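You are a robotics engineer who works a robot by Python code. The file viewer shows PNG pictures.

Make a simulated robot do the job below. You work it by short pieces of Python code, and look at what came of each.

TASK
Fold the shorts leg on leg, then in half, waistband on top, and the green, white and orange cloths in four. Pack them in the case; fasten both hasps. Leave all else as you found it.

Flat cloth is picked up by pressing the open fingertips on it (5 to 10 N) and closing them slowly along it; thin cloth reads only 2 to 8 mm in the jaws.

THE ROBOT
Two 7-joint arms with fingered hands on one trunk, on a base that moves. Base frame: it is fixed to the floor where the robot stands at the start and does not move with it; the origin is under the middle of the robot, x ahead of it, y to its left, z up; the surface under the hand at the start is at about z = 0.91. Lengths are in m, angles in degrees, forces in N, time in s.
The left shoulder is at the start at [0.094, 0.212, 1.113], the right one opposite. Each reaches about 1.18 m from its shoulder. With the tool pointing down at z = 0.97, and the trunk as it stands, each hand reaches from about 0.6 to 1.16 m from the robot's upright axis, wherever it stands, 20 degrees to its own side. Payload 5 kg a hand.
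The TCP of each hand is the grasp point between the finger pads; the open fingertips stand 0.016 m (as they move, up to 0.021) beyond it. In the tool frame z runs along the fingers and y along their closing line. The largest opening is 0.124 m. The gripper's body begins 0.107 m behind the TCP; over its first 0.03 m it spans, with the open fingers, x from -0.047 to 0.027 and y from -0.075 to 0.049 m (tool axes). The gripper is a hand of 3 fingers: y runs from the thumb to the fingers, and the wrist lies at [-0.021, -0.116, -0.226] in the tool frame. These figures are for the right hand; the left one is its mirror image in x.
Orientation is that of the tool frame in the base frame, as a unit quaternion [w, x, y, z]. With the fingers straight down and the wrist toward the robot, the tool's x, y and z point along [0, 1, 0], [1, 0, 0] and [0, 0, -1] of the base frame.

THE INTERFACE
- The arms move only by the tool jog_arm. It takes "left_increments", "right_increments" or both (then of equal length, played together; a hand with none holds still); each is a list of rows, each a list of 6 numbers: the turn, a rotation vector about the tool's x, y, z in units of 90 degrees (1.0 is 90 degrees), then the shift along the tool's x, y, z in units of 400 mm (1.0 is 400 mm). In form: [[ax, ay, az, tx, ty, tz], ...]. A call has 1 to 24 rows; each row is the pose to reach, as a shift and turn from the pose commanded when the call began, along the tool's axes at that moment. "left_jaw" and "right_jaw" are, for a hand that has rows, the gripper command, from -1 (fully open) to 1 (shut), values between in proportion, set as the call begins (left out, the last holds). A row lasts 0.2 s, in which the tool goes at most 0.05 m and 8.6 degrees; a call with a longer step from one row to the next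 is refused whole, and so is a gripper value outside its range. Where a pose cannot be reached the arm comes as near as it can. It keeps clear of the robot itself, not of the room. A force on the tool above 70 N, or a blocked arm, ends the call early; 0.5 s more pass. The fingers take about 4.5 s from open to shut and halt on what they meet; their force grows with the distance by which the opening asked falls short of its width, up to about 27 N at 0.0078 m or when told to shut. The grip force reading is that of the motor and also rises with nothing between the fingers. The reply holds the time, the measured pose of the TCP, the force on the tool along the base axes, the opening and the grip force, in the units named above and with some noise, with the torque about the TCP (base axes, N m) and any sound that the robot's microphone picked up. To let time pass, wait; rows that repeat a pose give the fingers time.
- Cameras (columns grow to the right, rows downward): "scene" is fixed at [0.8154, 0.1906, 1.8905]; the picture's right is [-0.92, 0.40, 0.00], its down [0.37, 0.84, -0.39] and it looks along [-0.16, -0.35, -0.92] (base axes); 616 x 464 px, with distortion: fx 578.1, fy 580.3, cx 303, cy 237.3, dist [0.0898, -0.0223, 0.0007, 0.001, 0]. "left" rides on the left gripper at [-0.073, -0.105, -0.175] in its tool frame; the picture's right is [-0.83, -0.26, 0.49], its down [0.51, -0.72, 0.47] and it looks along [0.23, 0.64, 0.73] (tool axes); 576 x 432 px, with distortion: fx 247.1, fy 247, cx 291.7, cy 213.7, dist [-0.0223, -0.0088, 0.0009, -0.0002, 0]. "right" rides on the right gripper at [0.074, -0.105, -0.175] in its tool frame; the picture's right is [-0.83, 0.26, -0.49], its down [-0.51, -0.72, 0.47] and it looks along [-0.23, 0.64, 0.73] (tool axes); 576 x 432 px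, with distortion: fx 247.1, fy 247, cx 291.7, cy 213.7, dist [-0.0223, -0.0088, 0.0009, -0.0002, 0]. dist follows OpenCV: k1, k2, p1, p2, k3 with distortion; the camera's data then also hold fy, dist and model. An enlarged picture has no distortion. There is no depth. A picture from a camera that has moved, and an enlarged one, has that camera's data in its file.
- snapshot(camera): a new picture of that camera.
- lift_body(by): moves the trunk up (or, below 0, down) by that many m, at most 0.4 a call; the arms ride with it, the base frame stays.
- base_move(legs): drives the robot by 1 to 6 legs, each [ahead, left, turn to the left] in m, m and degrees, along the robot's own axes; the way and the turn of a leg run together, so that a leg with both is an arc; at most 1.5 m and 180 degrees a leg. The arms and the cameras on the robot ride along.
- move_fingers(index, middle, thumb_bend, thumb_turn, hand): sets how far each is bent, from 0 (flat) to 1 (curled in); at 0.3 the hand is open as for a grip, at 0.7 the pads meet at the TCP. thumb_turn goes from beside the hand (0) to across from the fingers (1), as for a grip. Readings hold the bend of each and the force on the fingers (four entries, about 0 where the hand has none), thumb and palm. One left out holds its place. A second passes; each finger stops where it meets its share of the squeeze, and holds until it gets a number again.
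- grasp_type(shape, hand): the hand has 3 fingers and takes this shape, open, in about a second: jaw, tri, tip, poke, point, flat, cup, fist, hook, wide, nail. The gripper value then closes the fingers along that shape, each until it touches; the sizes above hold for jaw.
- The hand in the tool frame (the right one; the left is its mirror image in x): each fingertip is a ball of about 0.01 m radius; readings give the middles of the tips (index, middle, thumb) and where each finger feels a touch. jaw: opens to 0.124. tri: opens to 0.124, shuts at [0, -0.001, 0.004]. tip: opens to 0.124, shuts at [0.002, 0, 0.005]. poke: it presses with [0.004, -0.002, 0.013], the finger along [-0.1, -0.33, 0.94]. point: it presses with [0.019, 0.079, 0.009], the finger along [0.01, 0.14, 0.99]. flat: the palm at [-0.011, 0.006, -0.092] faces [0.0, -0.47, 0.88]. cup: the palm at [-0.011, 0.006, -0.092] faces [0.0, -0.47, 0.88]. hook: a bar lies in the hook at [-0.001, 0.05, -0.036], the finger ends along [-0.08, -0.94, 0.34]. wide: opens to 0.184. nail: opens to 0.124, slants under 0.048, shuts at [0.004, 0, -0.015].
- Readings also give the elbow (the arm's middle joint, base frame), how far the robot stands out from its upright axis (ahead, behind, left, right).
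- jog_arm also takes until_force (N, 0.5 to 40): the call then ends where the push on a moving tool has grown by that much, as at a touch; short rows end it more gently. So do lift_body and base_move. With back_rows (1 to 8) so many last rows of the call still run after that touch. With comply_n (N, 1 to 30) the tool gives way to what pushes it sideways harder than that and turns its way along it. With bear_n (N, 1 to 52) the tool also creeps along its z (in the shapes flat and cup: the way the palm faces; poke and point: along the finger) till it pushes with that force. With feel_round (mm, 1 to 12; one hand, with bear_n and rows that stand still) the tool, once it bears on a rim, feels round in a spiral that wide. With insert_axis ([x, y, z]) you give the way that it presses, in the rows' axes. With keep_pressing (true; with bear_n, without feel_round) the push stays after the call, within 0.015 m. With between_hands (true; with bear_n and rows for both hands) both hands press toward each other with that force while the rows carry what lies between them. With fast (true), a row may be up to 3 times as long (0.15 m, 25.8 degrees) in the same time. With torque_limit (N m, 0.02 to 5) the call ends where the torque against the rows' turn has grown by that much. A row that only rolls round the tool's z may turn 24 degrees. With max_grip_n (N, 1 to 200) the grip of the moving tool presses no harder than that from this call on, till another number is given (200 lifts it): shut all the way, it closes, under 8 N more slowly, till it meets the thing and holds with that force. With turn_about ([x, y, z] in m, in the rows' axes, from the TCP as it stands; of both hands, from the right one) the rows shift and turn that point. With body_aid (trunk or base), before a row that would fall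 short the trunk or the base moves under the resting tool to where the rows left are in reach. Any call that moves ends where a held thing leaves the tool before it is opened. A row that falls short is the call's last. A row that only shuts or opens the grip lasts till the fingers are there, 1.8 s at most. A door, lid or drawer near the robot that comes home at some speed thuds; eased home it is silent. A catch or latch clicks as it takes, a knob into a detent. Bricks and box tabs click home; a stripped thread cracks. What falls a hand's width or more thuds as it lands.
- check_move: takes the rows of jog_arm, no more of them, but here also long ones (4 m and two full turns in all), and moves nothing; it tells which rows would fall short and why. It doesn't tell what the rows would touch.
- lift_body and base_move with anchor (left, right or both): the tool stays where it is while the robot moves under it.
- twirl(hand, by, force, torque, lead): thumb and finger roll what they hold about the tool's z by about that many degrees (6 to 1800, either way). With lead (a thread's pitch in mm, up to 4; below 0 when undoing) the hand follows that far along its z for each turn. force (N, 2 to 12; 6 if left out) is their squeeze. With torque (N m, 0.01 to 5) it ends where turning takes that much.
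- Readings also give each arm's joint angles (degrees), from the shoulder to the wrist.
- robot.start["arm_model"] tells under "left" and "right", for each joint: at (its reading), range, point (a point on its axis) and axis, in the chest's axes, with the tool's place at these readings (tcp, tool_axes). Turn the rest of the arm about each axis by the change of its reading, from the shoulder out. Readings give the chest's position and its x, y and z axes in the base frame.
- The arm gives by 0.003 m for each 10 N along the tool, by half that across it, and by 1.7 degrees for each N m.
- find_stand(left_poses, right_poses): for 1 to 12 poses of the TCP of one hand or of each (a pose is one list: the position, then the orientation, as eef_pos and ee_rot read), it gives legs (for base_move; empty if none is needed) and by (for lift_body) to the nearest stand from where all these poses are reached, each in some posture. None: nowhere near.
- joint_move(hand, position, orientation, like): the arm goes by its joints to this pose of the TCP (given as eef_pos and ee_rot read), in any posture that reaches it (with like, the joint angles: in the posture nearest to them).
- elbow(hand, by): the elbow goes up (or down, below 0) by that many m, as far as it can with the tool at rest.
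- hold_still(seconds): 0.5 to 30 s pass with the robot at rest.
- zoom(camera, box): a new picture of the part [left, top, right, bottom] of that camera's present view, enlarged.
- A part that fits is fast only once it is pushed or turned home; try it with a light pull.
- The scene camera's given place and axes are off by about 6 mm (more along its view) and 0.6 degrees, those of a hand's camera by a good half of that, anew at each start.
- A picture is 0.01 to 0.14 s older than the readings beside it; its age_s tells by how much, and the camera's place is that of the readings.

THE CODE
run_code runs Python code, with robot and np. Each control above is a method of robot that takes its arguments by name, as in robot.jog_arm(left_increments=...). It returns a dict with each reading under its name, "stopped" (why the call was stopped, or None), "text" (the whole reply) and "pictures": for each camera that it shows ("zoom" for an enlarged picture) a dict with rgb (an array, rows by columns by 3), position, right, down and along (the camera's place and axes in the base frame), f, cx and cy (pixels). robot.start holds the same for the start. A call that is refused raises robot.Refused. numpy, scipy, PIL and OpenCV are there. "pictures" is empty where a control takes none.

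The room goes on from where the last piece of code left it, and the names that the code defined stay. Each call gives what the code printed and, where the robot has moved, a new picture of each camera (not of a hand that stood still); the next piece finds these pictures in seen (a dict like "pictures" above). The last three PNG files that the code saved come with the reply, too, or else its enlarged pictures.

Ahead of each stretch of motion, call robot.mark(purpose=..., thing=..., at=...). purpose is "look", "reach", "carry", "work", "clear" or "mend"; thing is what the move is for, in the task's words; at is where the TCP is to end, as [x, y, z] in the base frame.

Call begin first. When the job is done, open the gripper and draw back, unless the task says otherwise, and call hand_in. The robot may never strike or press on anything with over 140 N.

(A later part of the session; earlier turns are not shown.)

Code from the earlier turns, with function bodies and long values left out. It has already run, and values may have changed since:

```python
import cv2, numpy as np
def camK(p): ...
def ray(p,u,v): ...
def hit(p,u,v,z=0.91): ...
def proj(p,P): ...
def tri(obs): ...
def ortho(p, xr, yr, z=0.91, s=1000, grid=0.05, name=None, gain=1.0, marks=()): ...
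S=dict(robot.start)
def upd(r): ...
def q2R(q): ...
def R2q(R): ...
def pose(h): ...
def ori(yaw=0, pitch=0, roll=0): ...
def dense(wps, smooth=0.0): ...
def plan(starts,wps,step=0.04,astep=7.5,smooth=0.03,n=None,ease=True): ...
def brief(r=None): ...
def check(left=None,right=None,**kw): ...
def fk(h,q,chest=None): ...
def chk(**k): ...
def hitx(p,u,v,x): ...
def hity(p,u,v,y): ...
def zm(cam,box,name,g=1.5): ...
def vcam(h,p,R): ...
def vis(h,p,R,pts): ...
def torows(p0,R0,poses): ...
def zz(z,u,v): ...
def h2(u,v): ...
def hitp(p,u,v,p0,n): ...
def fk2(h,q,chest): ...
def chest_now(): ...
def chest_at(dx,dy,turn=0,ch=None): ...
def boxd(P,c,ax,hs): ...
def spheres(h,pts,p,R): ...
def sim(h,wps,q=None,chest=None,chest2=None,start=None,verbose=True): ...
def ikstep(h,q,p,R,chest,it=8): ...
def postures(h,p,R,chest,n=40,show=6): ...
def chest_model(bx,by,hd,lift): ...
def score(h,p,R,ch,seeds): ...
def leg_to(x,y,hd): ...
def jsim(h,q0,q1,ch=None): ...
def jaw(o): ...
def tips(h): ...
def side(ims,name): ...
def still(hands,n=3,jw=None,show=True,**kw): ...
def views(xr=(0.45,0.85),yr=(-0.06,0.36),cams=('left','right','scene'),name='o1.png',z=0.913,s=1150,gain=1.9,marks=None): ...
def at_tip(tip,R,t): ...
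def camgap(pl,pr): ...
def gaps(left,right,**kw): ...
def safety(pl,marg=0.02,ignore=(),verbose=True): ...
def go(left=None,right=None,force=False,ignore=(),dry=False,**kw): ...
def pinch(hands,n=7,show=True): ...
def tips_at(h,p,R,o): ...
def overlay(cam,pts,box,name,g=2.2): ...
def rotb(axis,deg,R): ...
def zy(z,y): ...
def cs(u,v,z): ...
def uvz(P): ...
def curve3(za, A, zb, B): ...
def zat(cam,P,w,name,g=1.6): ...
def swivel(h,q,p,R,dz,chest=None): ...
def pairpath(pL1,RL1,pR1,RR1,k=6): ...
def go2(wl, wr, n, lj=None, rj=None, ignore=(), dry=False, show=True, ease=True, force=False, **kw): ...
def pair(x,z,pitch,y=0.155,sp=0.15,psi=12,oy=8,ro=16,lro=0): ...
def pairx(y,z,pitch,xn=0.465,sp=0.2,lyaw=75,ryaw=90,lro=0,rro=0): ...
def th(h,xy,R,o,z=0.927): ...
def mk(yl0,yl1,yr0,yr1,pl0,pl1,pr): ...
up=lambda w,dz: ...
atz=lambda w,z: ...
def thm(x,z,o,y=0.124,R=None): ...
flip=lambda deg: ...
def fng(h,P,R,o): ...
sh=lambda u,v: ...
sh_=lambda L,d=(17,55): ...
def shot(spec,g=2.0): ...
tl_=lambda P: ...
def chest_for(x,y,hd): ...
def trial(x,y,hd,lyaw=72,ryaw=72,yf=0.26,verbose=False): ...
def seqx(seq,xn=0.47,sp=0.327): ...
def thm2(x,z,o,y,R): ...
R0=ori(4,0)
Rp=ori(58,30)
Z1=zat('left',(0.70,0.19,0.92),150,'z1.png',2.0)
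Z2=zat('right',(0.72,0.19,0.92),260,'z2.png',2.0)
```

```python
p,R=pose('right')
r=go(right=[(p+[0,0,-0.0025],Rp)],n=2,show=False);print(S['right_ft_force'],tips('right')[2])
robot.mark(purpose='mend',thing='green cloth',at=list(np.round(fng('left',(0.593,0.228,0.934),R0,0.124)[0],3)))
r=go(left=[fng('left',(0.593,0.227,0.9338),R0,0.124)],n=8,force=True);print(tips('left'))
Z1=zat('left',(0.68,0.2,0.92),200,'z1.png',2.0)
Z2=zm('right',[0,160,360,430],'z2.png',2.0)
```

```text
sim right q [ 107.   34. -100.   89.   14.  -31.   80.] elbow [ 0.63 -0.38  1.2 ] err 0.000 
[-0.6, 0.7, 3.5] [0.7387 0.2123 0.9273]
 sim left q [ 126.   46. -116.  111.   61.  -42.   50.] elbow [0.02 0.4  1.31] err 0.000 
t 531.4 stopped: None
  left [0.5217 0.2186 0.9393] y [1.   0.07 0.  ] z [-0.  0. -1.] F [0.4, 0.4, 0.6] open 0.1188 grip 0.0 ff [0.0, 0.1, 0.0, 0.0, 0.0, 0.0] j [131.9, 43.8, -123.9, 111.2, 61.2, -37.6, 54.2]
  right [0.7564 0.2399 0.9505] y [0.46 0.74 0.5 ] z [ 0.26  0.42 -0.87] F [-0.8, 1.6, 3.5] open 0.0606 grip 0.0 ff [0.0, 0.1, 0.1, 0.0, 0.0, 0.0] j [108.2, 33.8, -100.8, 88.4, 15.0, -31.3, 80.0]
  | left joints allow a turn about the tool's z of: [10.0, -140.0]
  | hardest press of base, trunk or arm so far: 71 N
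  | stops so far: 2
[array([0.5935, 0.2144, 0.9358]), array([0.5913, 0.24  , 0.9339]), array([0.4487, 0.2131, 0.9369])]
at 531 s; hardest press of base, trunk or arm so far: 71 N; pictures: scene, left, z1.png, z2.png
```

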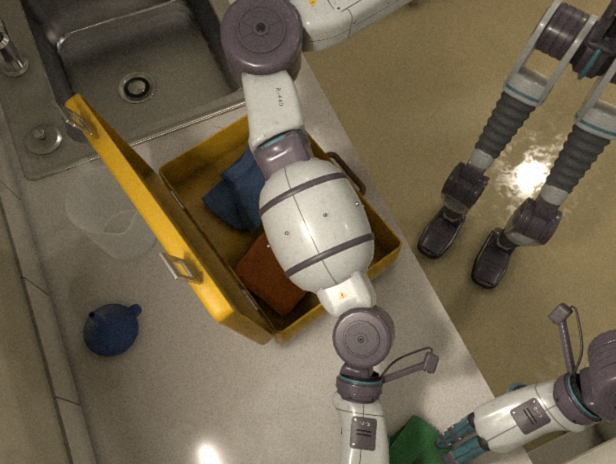

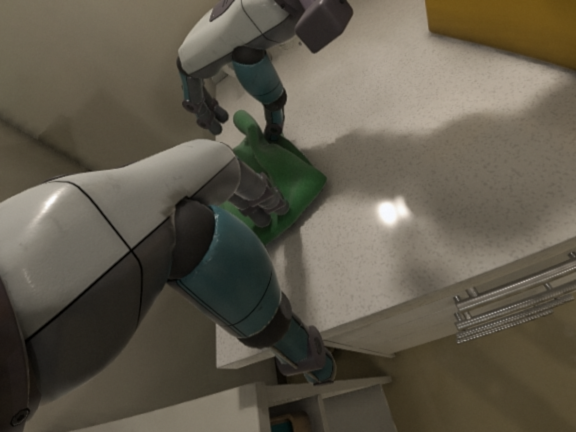

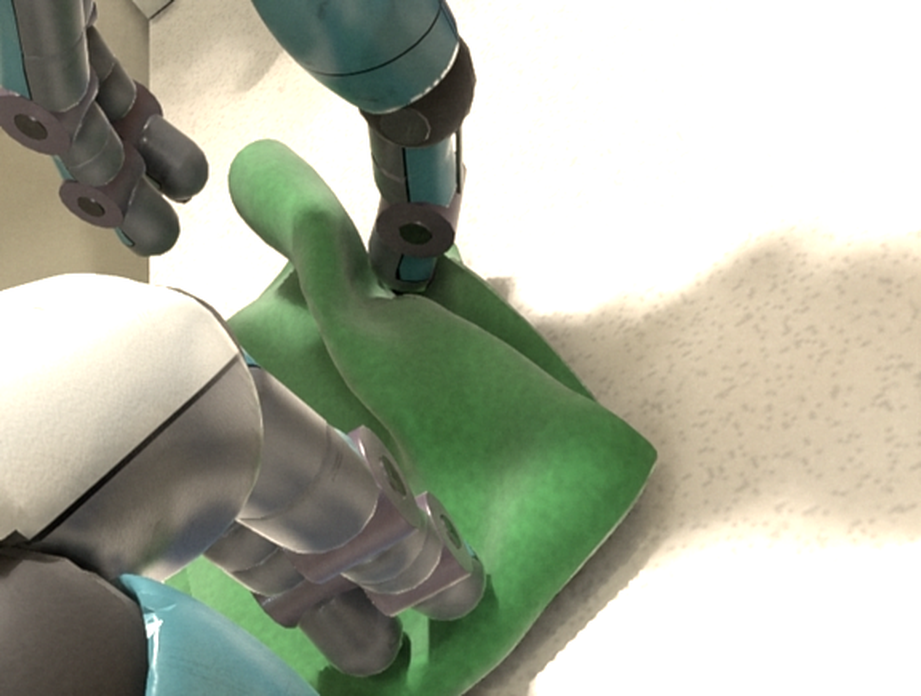

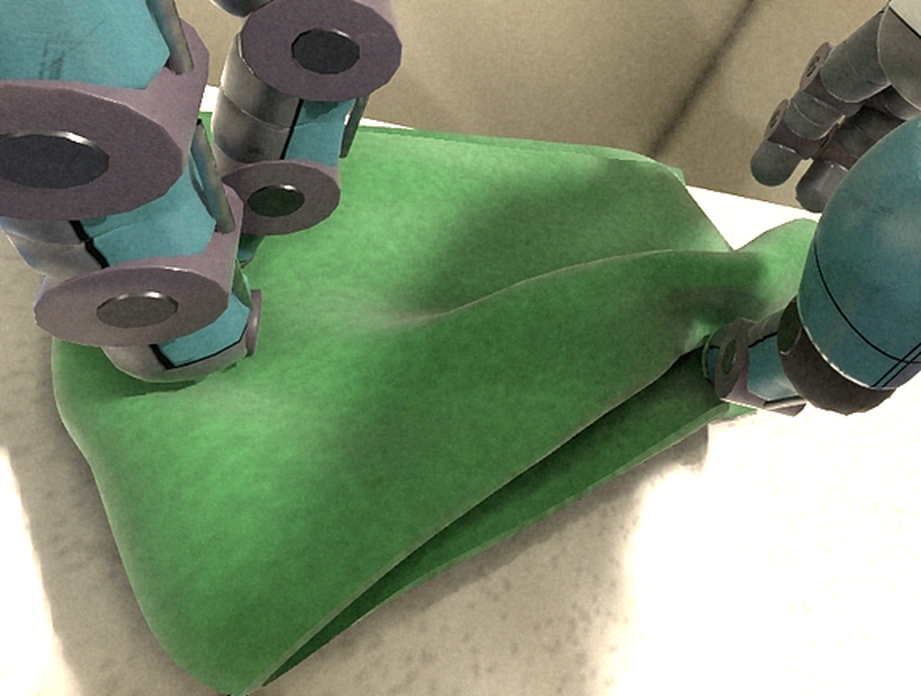

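```python
robot.mark(purpose='clear',thing='green cloth',at=[0.70,0.06,1.12])
r=go(right=[th('right',(0.738,0.205),Rp,0.06,0.936),th('right',(0.733,0.16),Rp,0.06,0.95),((0.71,0.11,1.06),ori(66,12)),((0.69,0.07,1.12),ori(70,0))],smooth=0.015)
Z1=zat('left',(0.66,0.22,0.92),200,'z1.png',2.0)
Z2=zat('right',(0.67,0.23,0.92),220,'z2.png',2.0)
Pn=views((0.5,0.9),(0.08,0.38),z=0.925)
```

```text
sim right q [ 143.   43. -118.  101.   95.  -44.   22.] elbow [ 0.6  -0.48  1.42] err 0.000 
t 533.6 stopped: None
  left [0.5219 0.219  0.9384] y [ 1.    0.07 -0.  ] z [-0.  0. -1.] F [0.1, 0.1, 0.7] open 0.1191 grip 0.1 ff [0.0, 0.0, 0.1, 0.1, 0.0, 0.0] j [132.1, 43.8, -124.1, 111.2, 61.3, -37.6, 54.2]
  right [0.6893 0.069  1.1164] y [0.34 0.94 0.01] z [ 0.    0.01 -1.  ] F [-0.2, 1.0, -0.7] open 0.0606 grip 0.0 ff [0.1, 0.0, 0.0, 0.0, 0.0, 0.0] j [144.7, 42.9, -120.4, 101.7, 95.4, -41.6, 22.4]
  | right joints allow a turn about the tool's z of: [170.0, -170.0]
  | hardest press of base, trunk or arm so far: 71 N
  | stops so far: 2
at 534 s; hardest press of base, trunk or arm so far: 71 N; pictures: scene, right, z1.png, z2.png, o1.png
```

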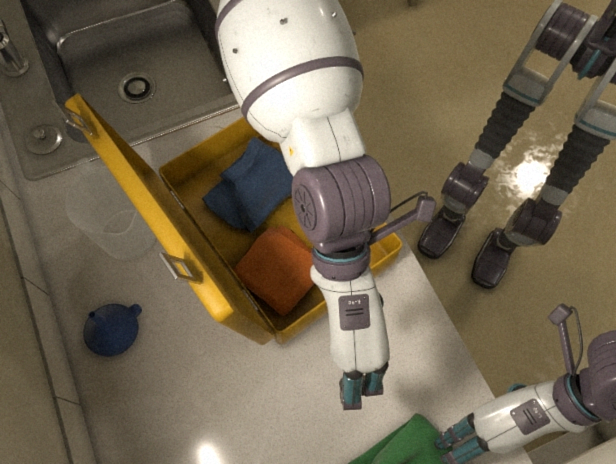

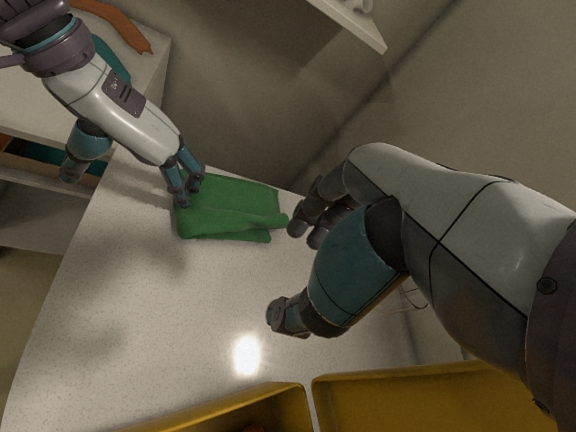

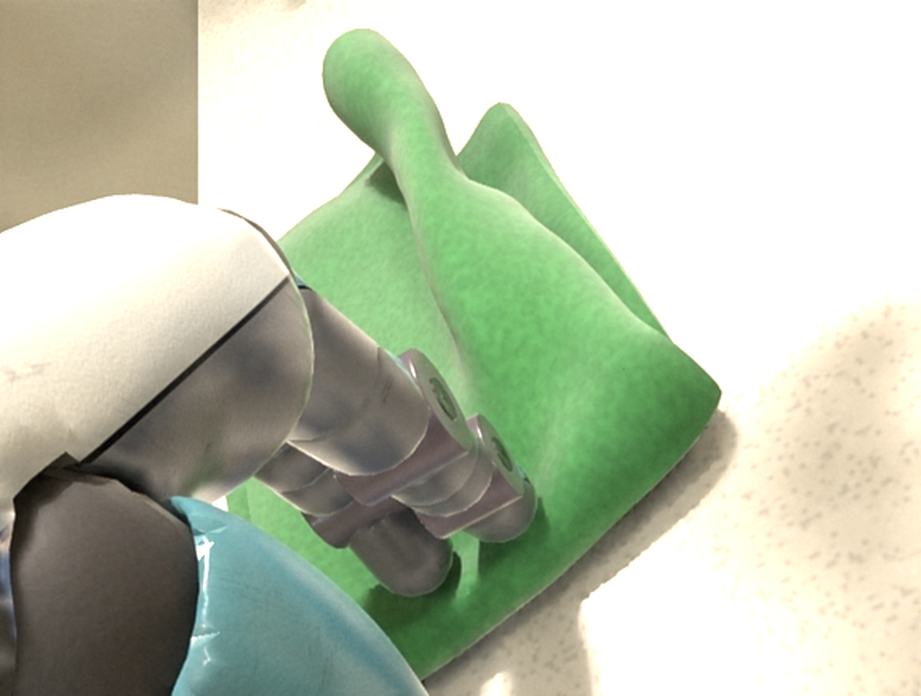

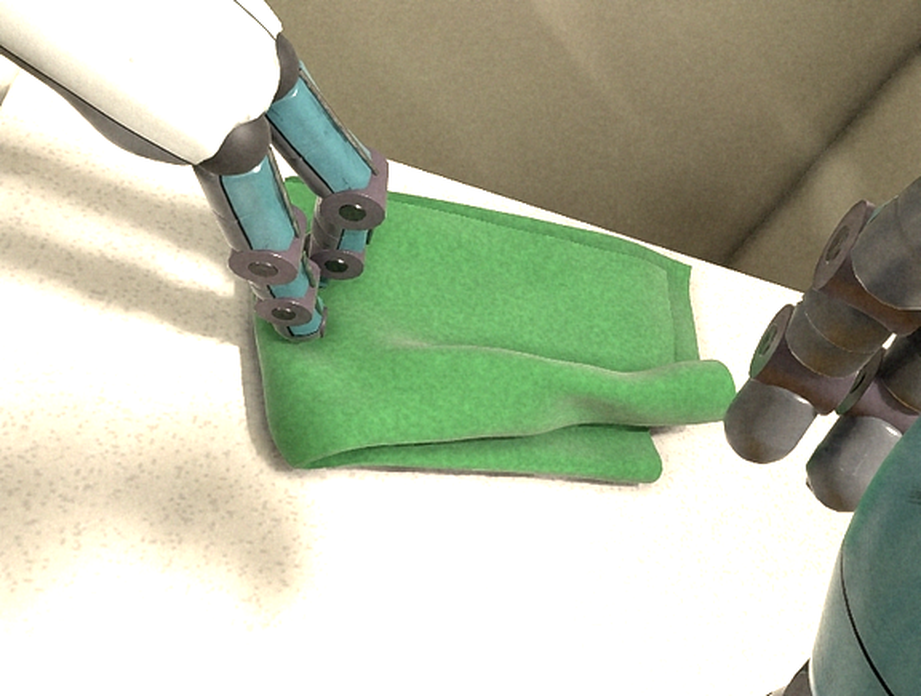

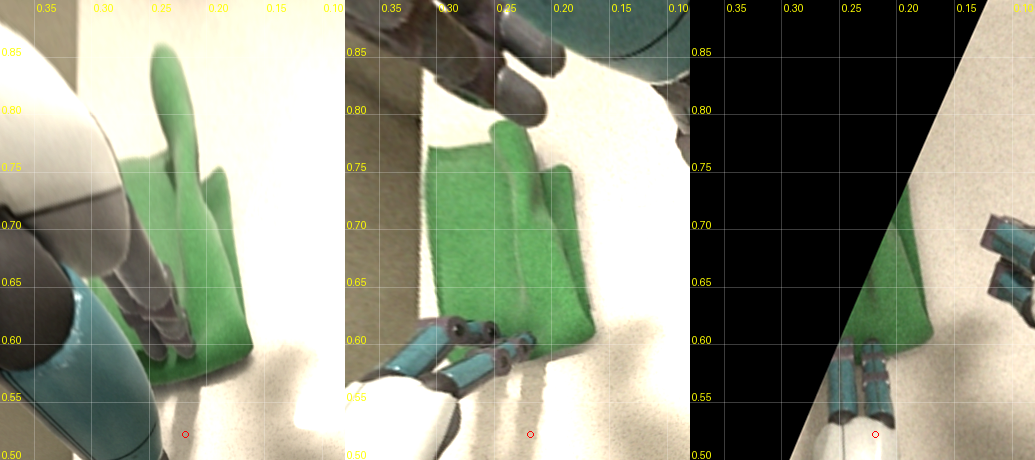

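```python
Rs=ori(80,-8)
w=[fng('right',(0.742,0.235,1.02),Rs,0.06),fng('right',(0.743,0.275,0.975),Rs,0.06),fng('right',(0.743,0.268,0.945),Rs,0.06),fng('right',(0.746,0.215,0.944),Rs,0.06),fng('right',(0.749,0.17,0.944),Rs,0.06),((0.72,0.10,1.03),ori(72,-3)),((0.69,0.07,1.10),ori(70,0))]
print(go(right=w,dry=True,smooth=0.01))
_=sim('right',w)
```

```text
sim right q [ 134.   46. -107.  102.   88.  -49.   23.] elbow [ 0.61 -0.48  1.36] err 0.000 
True
    right [0.732 0.197 1.031] q [ 127.   25. -109.   72.  105.  -51.   -3.] elbow [ 0.61 -0.31  1.34] err 0.000
    right [0.733 0.237 0.986] q [ 121.   20. -107.   65.  103.  -50.   -4.] elbow [ 0.61 -0.26  1.3 ] err 0.000
    right [0.733 0.23  0.956] q [ 119.   21. -106.   66.  101.  -49.   -4.] elbow [ 0.61 -0.27  1.28] err 0.000
    right [0.736 0.177 0.955] q [ 120.   28. -106.   74.   99.  -49.   -2.] elbow [ 0.62 -0.33  1.28] err 0.000
    right [0.739 0.132 0.955] q [ 120.   33. -105.   80.   97.  -49.   -1.] elbow [ 0.63 -0.37  1.28] err 0.000
    right [0.72 0.1  1.03] q [ 125.   41. -105.   92.   88.  -49.   16.] elbow [ 0.63 -0.44  1.32] err 0.000
    right [0.69 0.07 1.1 ] q [ 130.   46. -101.  102.   86.  -52.   23.] elbow [ 0.62 -0.49  1.34] err 0.000
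   clear {'counter': (0.088, 'fing'), 'lid': (0.017, 'wrist')}
at 534 s; hardest press of base, trunk or arm so far: 71 N; pictures: none, as the robot has not moved
```

```python
Rs=ori(72,-8)
w=[fng('right',(0.742,0.235,1.02),Rs,0.06),fng('right',(0.743,0.275,0.98),Rs,0.06),fng('right',(0.743,0.270,0.945),Rs,0.06),fng('right',(0.746,0.215,0.944),Rs,0.06),fng('right',(0.749,0.17,0.944),Rs,0.06),((0.715,0.10,1.03),ori(70,-3)),((0.69,0.07,1.10),ori(70,0))]
robot.mark(purpose='mend',thing='green cloth',at=[0.69,0.07,1.10])
r=go(right=w,smooth=0.01,step=0.025)
Z1=zat('left',(0.66,0.22,0.92),200,'z1.png',2.0)
Z2=zat('right',(0.67,0.23,0.92),220,'z2.png',2.0)
Pn=views((0.5,0.9),(0.08,0.38),z=0.925)
```

```text
sim right q [ 129.   47. -101.  102.   86.  -53.   23.] elbow [ 0.62 -0.49  1.34] err 0.000 
t 538.5 stopped: None
  left [0.5219 0.219  0.9382] y [ 1.    0.07 -0.  ] z [-0.  0. -1.] F [-0.2, 0.0, 0.6] open 0.1188 grip 0.1 ff [0.0, 0.1, 0.0, 0.0, 0.1, 0.0] j [132.3, 43.6, -124.4, 111.1, 61.3, -37.3, 54.4]
  right [0.6907 0.0698 1.1002] y [ 0.34  0.94 -0.  ] z [ 0. -0. -1.] F [0.0, 1.0, -1.0] open 0.0606 grip 0.0 ff [0.0, 0.0, 0.0, 0.0, 0.0, 0.0] j [144.3, 42.1, -122.1, 101.4, 95.3, -40.2, 22.5]
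  | right joints allow a turn about the tool's z of: [170.0, -170.0]
  | hardest press of base, trunk or arm so far: 71 N
  | stops so far: 2
at 538 s; hardest press of base, trunk or arm so far: 71 N; pictures: scene, right, z1.png, z2.png, o1.png
```

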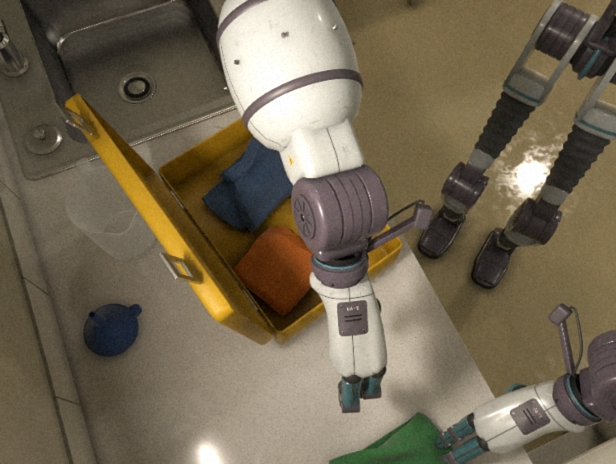

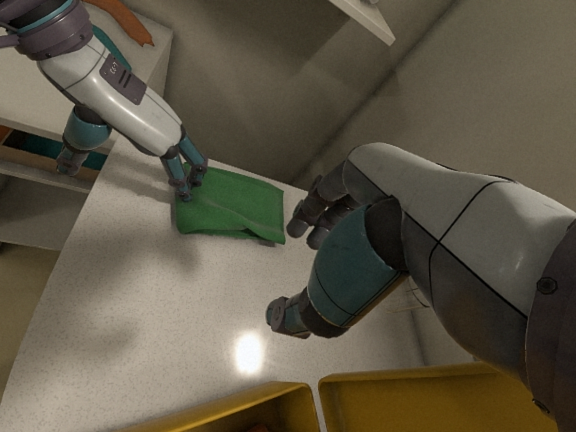

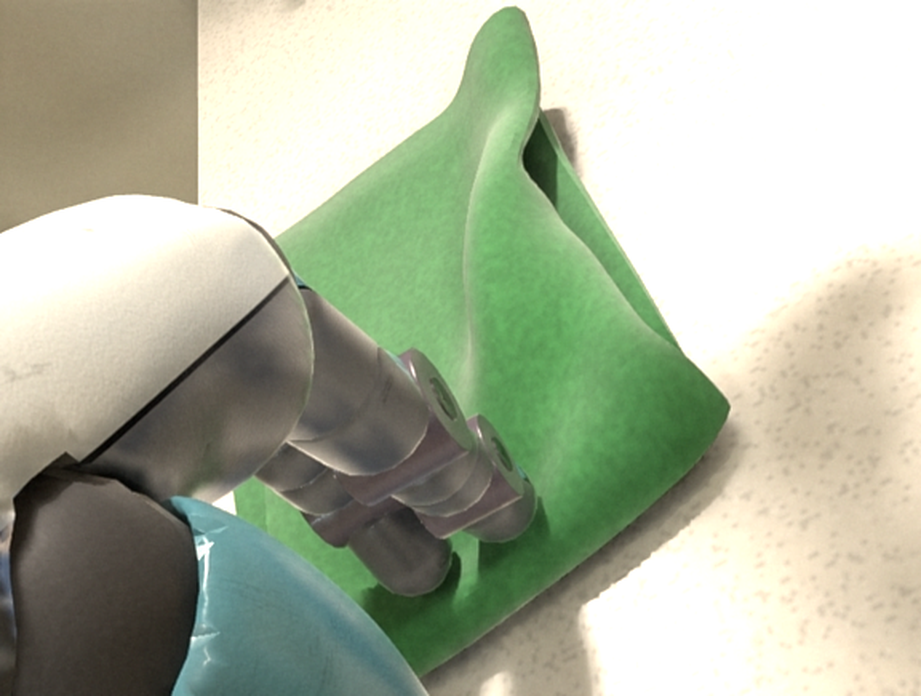

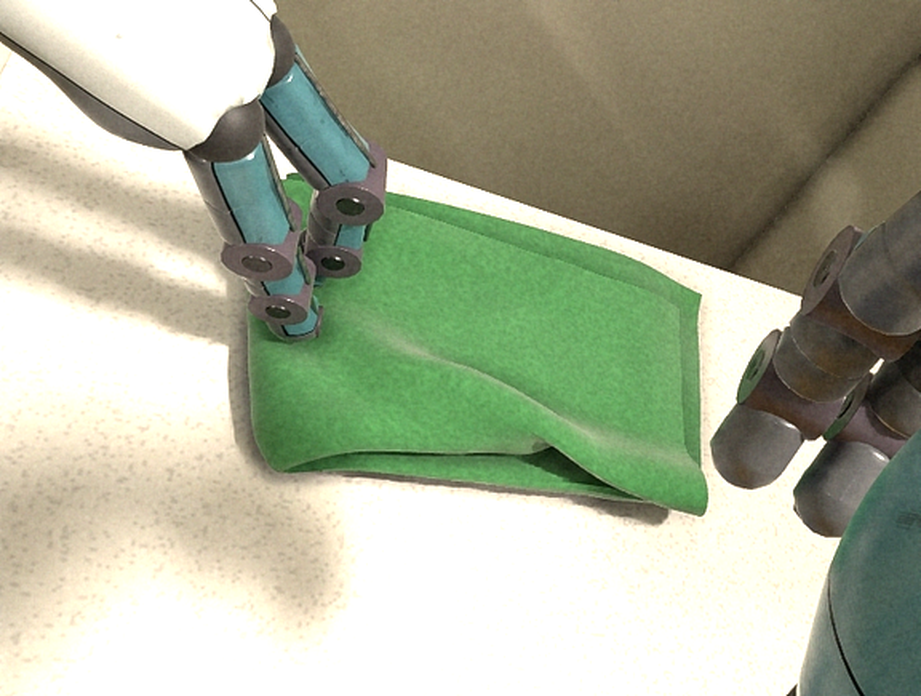

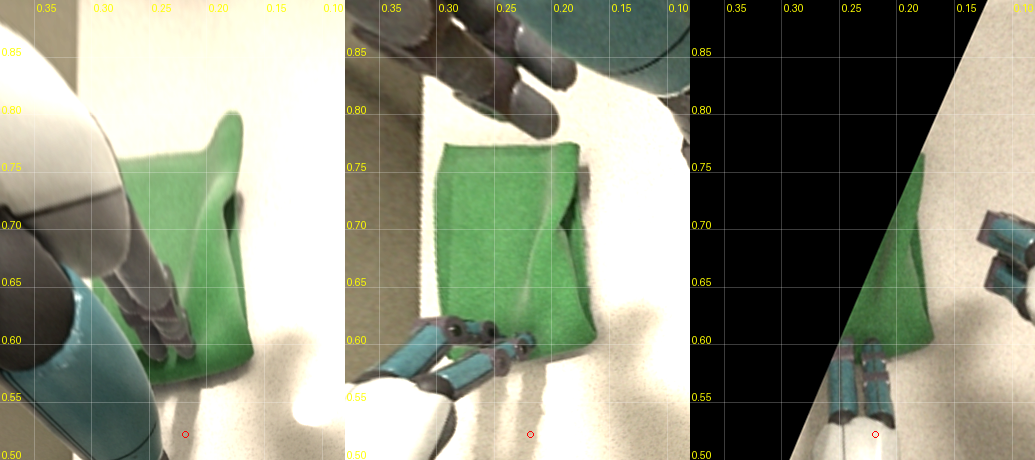

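```python
R1=ori(9,0)
Fe=fng('left',(0.484,0.205,0.9325),ori(2,47),0.124)
robot.mark(purpose='carry',thing='green cloth',at=list(np.round(Fe[0],3)))
r=go(left=[fng('left',(0.594,0.228,0.957),R0,0.124),fng('left',(0.617,0.232,0.957),R1,0.124),fng('left',(0.618,0.232,0.932),R1,0.124)],n=8,smooth=0.008,force=True)
w=[fng('left',(0.595,0.228,0.932),ori(8,2),0.124),fng('left',(0.57,0.223,0.932),ori(7,16),0.124),fng('left',(0.53,0.215,0.932),ori(4,33),0.124),Fe]
r=go(left=w,step=0.02,astep=5,smooth=0.01,force=True);print(tips('left'))
Z1=zat('left',(0.46,0.2,0.91),280,'z1.png',2.0)
Z2=zat('right',(0.53,0.21,0.92),200,'z2.png',2.0)
Z3=zat('scene',(0.52,0.2,0.92),200,'z3.png',1.5)
```

```text
sim left q [ 125.   43. -115.  109.   59.  -45.   57.] elbow [0.05 0.4  1.31] err 0.000 
t 540.7 stopped: None
  left [0.5478 0.2171 0.9377] y [0.99 0.15 0.  ] z [ 0.  0. -1.] F [-0.6, -0.1, 1.4] open 0.1185 grip 0.1 ff [0.0, 0.1, 0.0, 0.0, 0.0, 0.0] j [131.1, 40.6, -122.9, 108.6, 59.6, -40.1, 60.4]
  right [0.6902 0.0703 1.1002] y [0.34 0.94 0.  ] z [ 0. -0. -1.] F [0.0, 1.1, -1.0] open 0.0606 grip 0.0 ff [0.1, 0.0, 0.1, 0.0, 0.0, 0.1] j [144.4, 42.1, -122.0, 101.4, 95.2, -40.1, 22.6]
  | left joints allow a turn about the tool's z of: [20.0, -130.0]
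  | hardest press of base, trunk or arm so far: 71 N
  | stops so far: 2
 sim left q [ 74.  67. -88. 124. -54. -33. 117.] elbow [-0.19  0.38  1.12] err 0.000 {('shelf', 'elbow'): 0.029}
t 543.6 stopped: None
  left [0.4305 0.1988 0.8855] y [0.68 0.02 0.73] z [ 0.73  0.03 -0.68] F [0.5, 0.4, 3.4] open 0.1188 grip 0.0 ff [0.0, 0.0, 0.0, 0.0, 0.0, 0.0] j [79.3, 67.0, -93.9, 124.4, -55.5, -35.0, 119.2]
  right [0.6901 0.07   1.1005] y [0.34 0.94 0.  ] z [ 0. -0. -1.] F [-0.3, 1.1, -0.7] open 0.0606 grip 0.0 ff [0.1, 0.0, 0.1, 0.0, 0.0, 0.1] j [144.0, 42.2, -121.7, 101.4, 95.0, -40.2, 22.6]
  | left joints allow a turn about the tool's z of: [30.0, -150.0]
  | hardest press of base, trunk or arm so far: 71 N
  | stops so far: 2
[array([0.4818, 0.1911, 0.9354]), array([0.4829, 0.2165, 0.9347]), array([0.3825, 0.197 , 0.8302])]
at 545 s; hardest press of base, trunk or arm so far: 71 N; pictures: scene, left, z1.png, z2.png, z3.png
```

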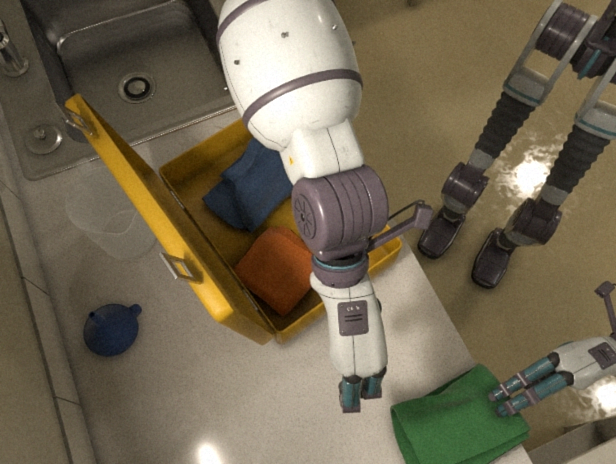

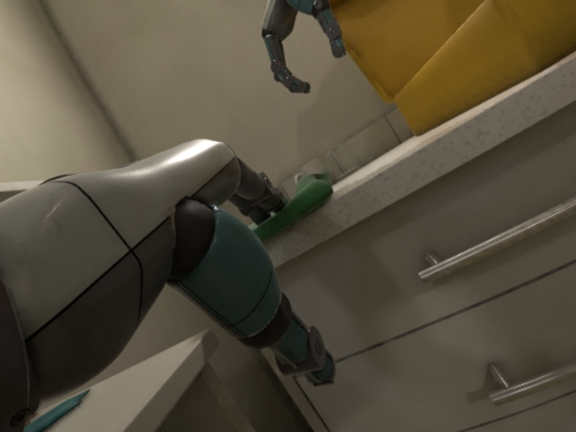

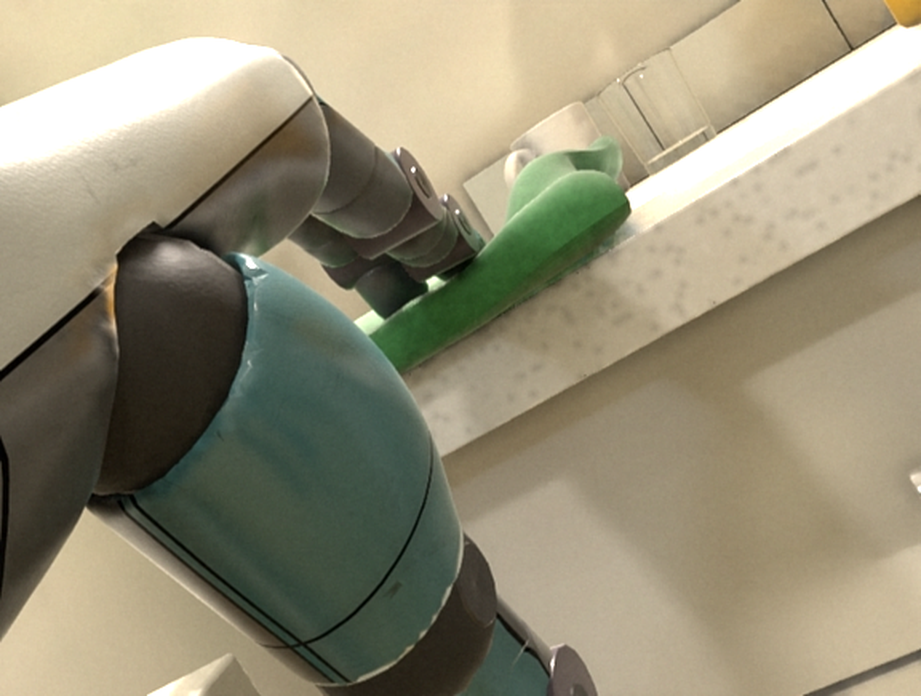

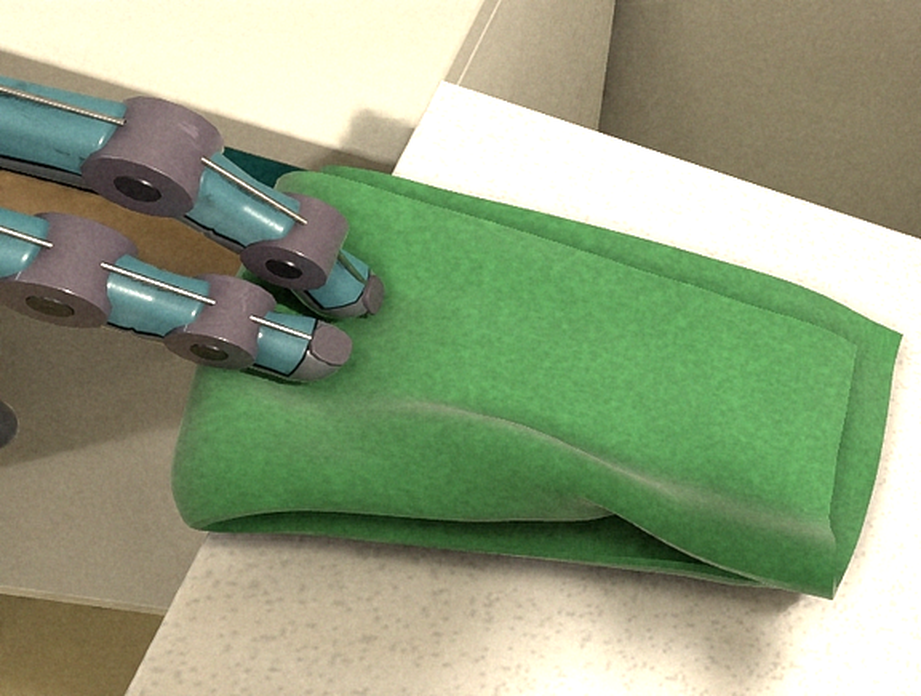

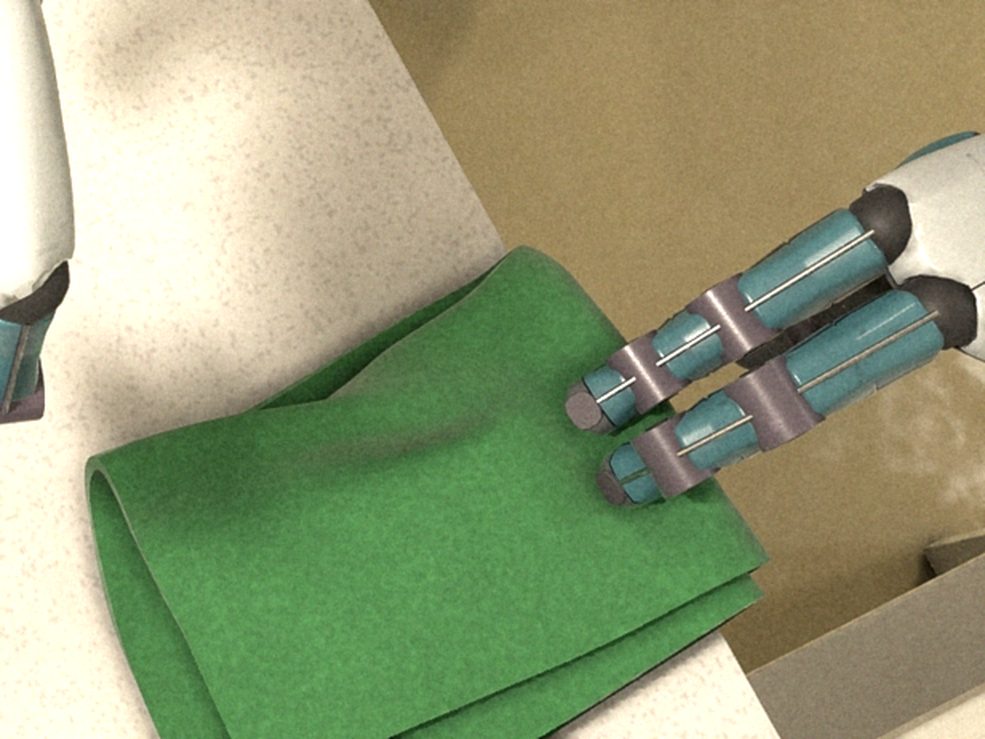

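```python
robot.mark(purpose='reach',thing='green cloth',at=list(np.round(fng('left',(0.473,0.204,0.938),ori(2,55),0.010)[0],3)))
r=go(left=[fng('left',(0.477,0.204,0.934),ori(2,53),0.04)],lj=jaw(0.04),n=15,ease=False,force=True);print(tips('left'))
Z1=zat('left',(0.46,0.2,0.91),240,'z1.png',2.0)
Z2=zat('right',(0.48,0.2,0.92),130,'z2.png',2.0)
```

```text
sim left q [ 74.  65. -86. 123. -61. -35. 122.] elbow [-0.17  0.38  1.11] err 0.000 
t 548.1 stopped: None
  left [0.4557 0.2001 0.9111] y [0.61 0.03 0.79] z [ 0.79  0.03 -0.61] F [-1.1, 0.1, 2.7] open 0.0468 grip 0.0 ff [0.0, 0.0, 0.0, 0.2, 0.0, 0.0] j [79.6, 65.1, -92.3, 122.9, -60.7, -36.8, 123.9]
  right [0.6902 0.0699 1.1006] y [0.34 0.94 0.  ] z [ 0. -0. -1.] F [-0.3, 1.2, -0.8] open 0.0606 grip 0.1 ff [0.0, 0.1, 0.0, 0.1, 0.0, 0.0] j [144.1, 42.2, -121.7, 101.4, 95.0, -40.2, 22.6]
  | left joints allow a turn about the tool's z of: [90.0, -160.0]
  | hardest press of base, trunk or arm so far: 71 N
  | stops so far: 2
[array([0.4804, 0.1928, 0.934 ]), array([0.4806, 0.2157, 0.9383]), array([0.442 , 0.1986, 0.8886])]
at 548 s; hardest press of base, trunk or arm so far: 71 N; pictures: scene, left, z1.png, z2.png
```

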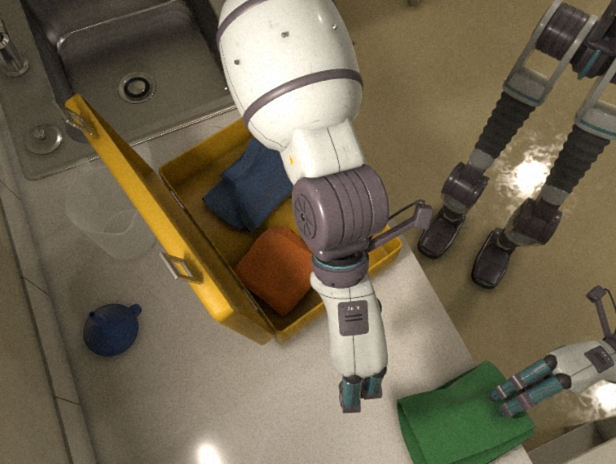

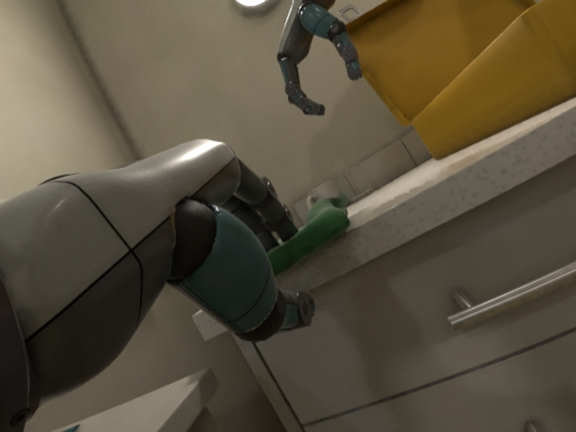

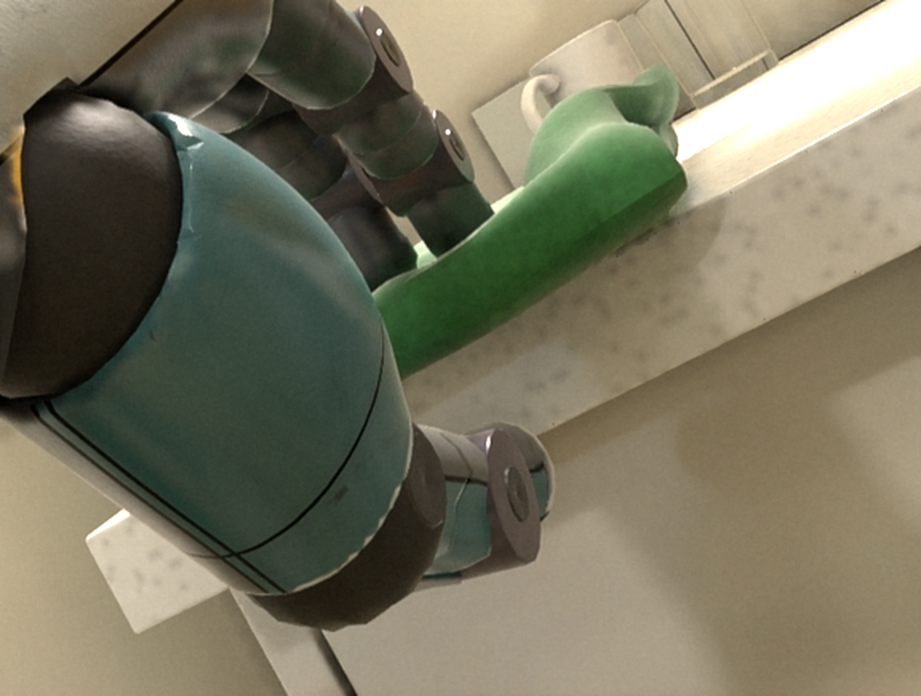

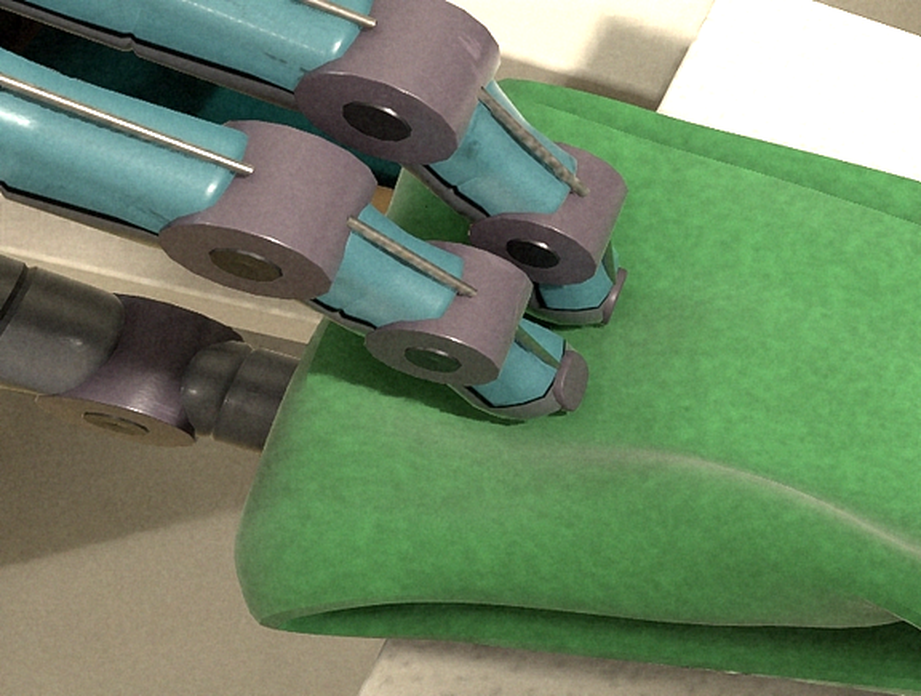

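```python
r=go(left=[fng('left',(0.474,0.204,0.939),ori(2,55),0.010)],lj=1,n=7,ease=False,force=True);print(tips('left'))
Z1=zat('left',(0.46,0.2,0.92),240,'z1.png',2.0)
Z2=zat('right',(0.48,0.2,0.92),130,'z2.png',2.0)
Z3=zat('scene',cs(0.13,0.18,0.93),300,'z3.png',1.6)
```

```text
sim left q [ 77.  65. -89. 123. -62. -37. 124.] elbow [-0.17  0.39  1.12] err 0.000 
t 550.2 stopped: None
  left [0.4613 0.1999 0.9298] y [0.57 0.02 0.82] z [ 0.82  0.03 -0.57] F [-0.3, 0.0, 2.6] open 0.0036 grip 0.0 ff [0.0, 0.1, 0.0, 0.1, 0.0, 0.0] j [79.1, 65.0, -90.9, 123.3, -62.9, -37.7, 124.9]
  right [0.6902 0.07   1.1004] y [0.34 0.94 0.  ] z [ 0. -0. -1.] F [-0.3, 1.4, -0.9] open 0.0606 grip 0.1 ff [0.1, 0.1, 0.1, 0.0, 0.0, 0.0] j [144.1, 42.2, -121.7, 101.4, 95.0, -40.2, 22.6]
  | left joints allow a turn about the tool's z of: [100.0, -160.0]
  | hardest press of base, trunk or arm so far: 71 N
  | stops so far: 2
[array([0.4741, 0.1911, 0.9367]), array([0.4738, 0.2155, 0.937 ]), array([0.4546, 0.1999, 0.9141])]
at 550 s; hardest press of base, trunk or arm so far: 71 N; pictures: scene, left, z1.png, z2.png, z3.png
```

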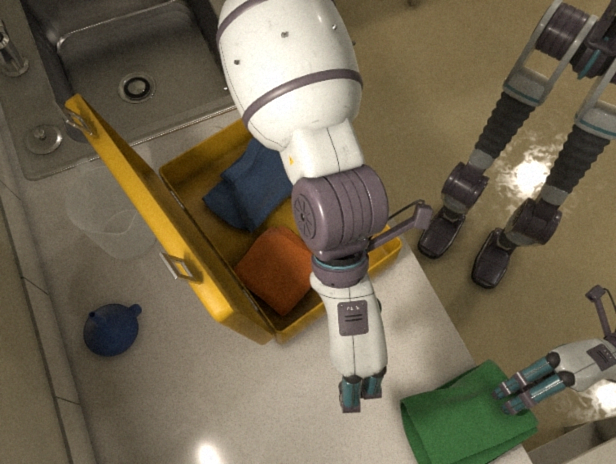

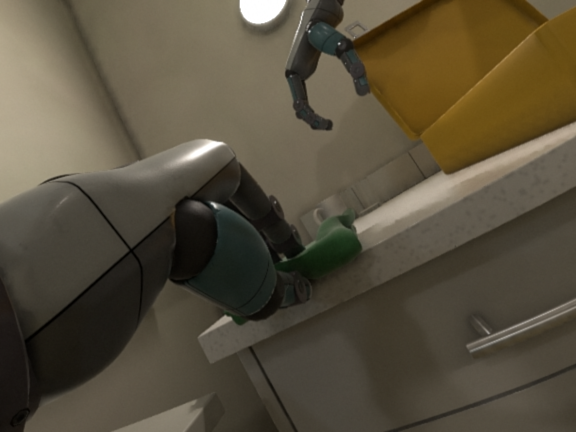

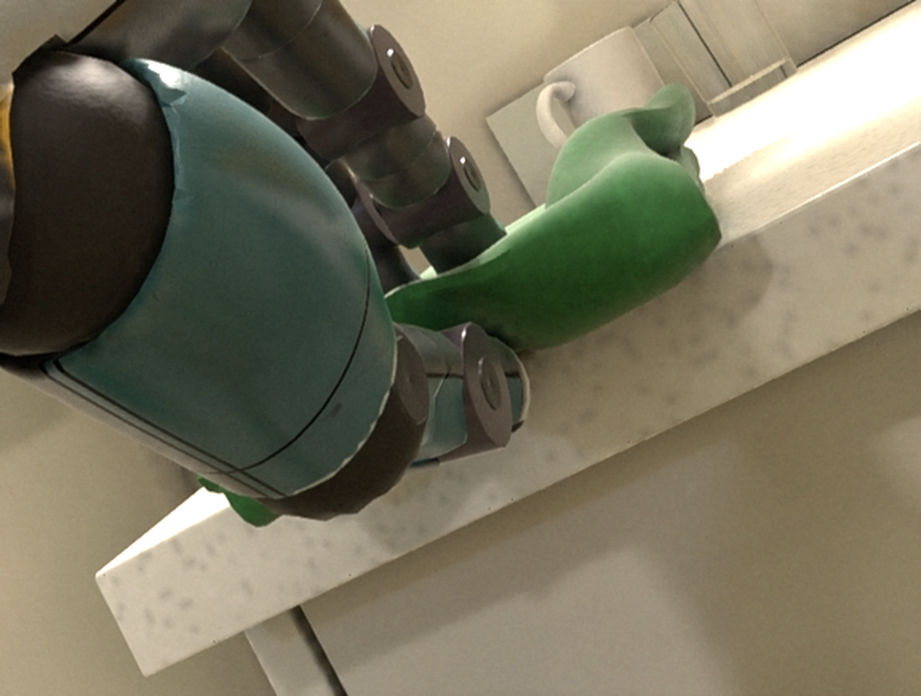

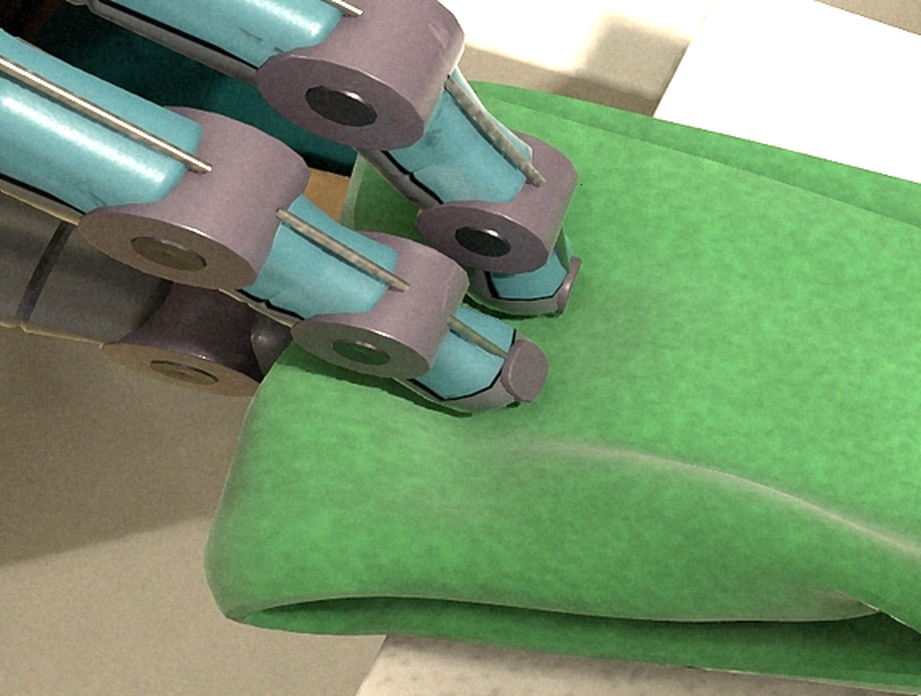

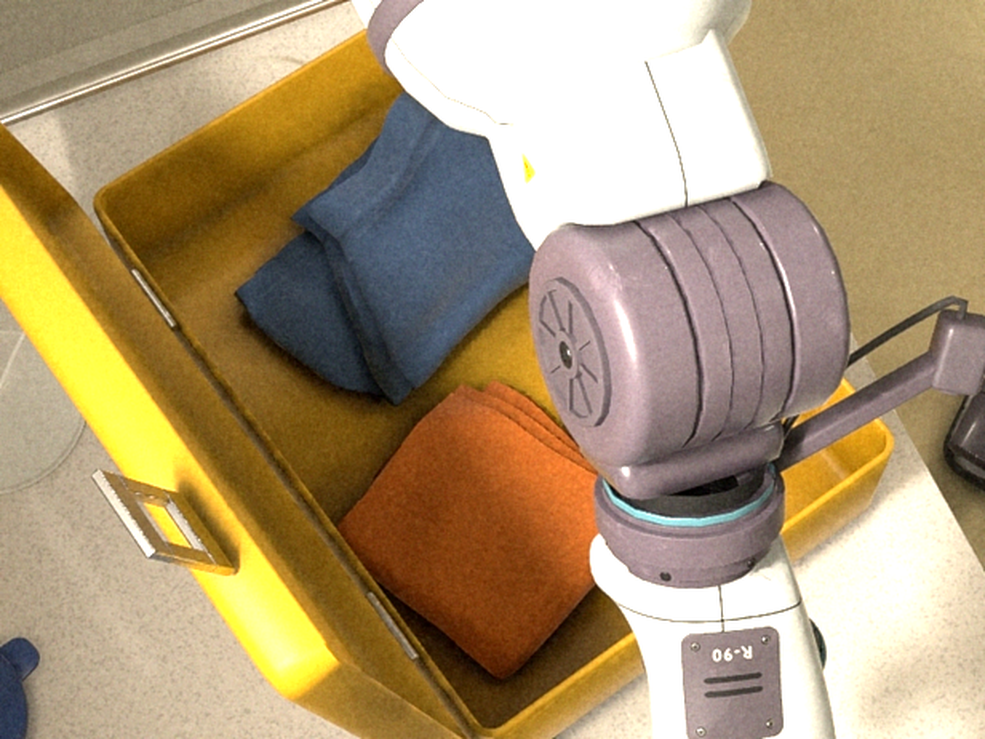

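```python
p,R=pose('left')
r=go(left=[(p+[0,0,0.007],ori(2,55))],lj=1,n=4,ease=False,force=True);print(tips('left'))
Z1=zat('left',(0.46,0.2,0.92),240,'z1.png',2.0)
Z2=zat('right',(0.48,0.2,0.92),130,'z2.png',2.0)
```

```text
sim left q [ 78.  65. -89. 124. -61. -37. 124.] elbow [-0.17  0.39  1.12] err 0.000 
t 551.5 stopped: None
  left [0.4613 0.1998 0.936 ] y [0.57 0.02 0.82] z [ 0.82  0.02 -0.57] F [-0.1, 0.1, 1.1] open 0.0 grip 26.6 ff [0.1, 0.0, 0.0, 0.0, 0.0, 0.0] j [79.5, 65.3, -90.5, 123.9, -61.4, -37.1, 124.4]
  right [0.6902 0.0701 1.1004] y [0.34 0.94 0.  ] z [ 0. -0. -1.] F [-0.1, 1.2, -1.0] open 0.0606 grip 0.1 ff [0.1, 0.1, 0.0, 0.1, 0.0, 0.0] j [144.1, 42.2, -121.7, 101.4, 95.0, -40.2, 22.6]
  | left joints allow a turn about the tool's z of: [100.0, -160.0]
  | hardest press of base, trunk or arm so far: 71 N
  | stops so far: 2
[array([0.4722, 0.1941, 0.9411]), array([0.4702, 0.2163, 0.9393]), array([0.4569, 0.2   , 0.922 ])]
at 552 s; hardest press of base, trunk or arm so far: 71 N; pictures: scene, left, z1.png, z2.png
```

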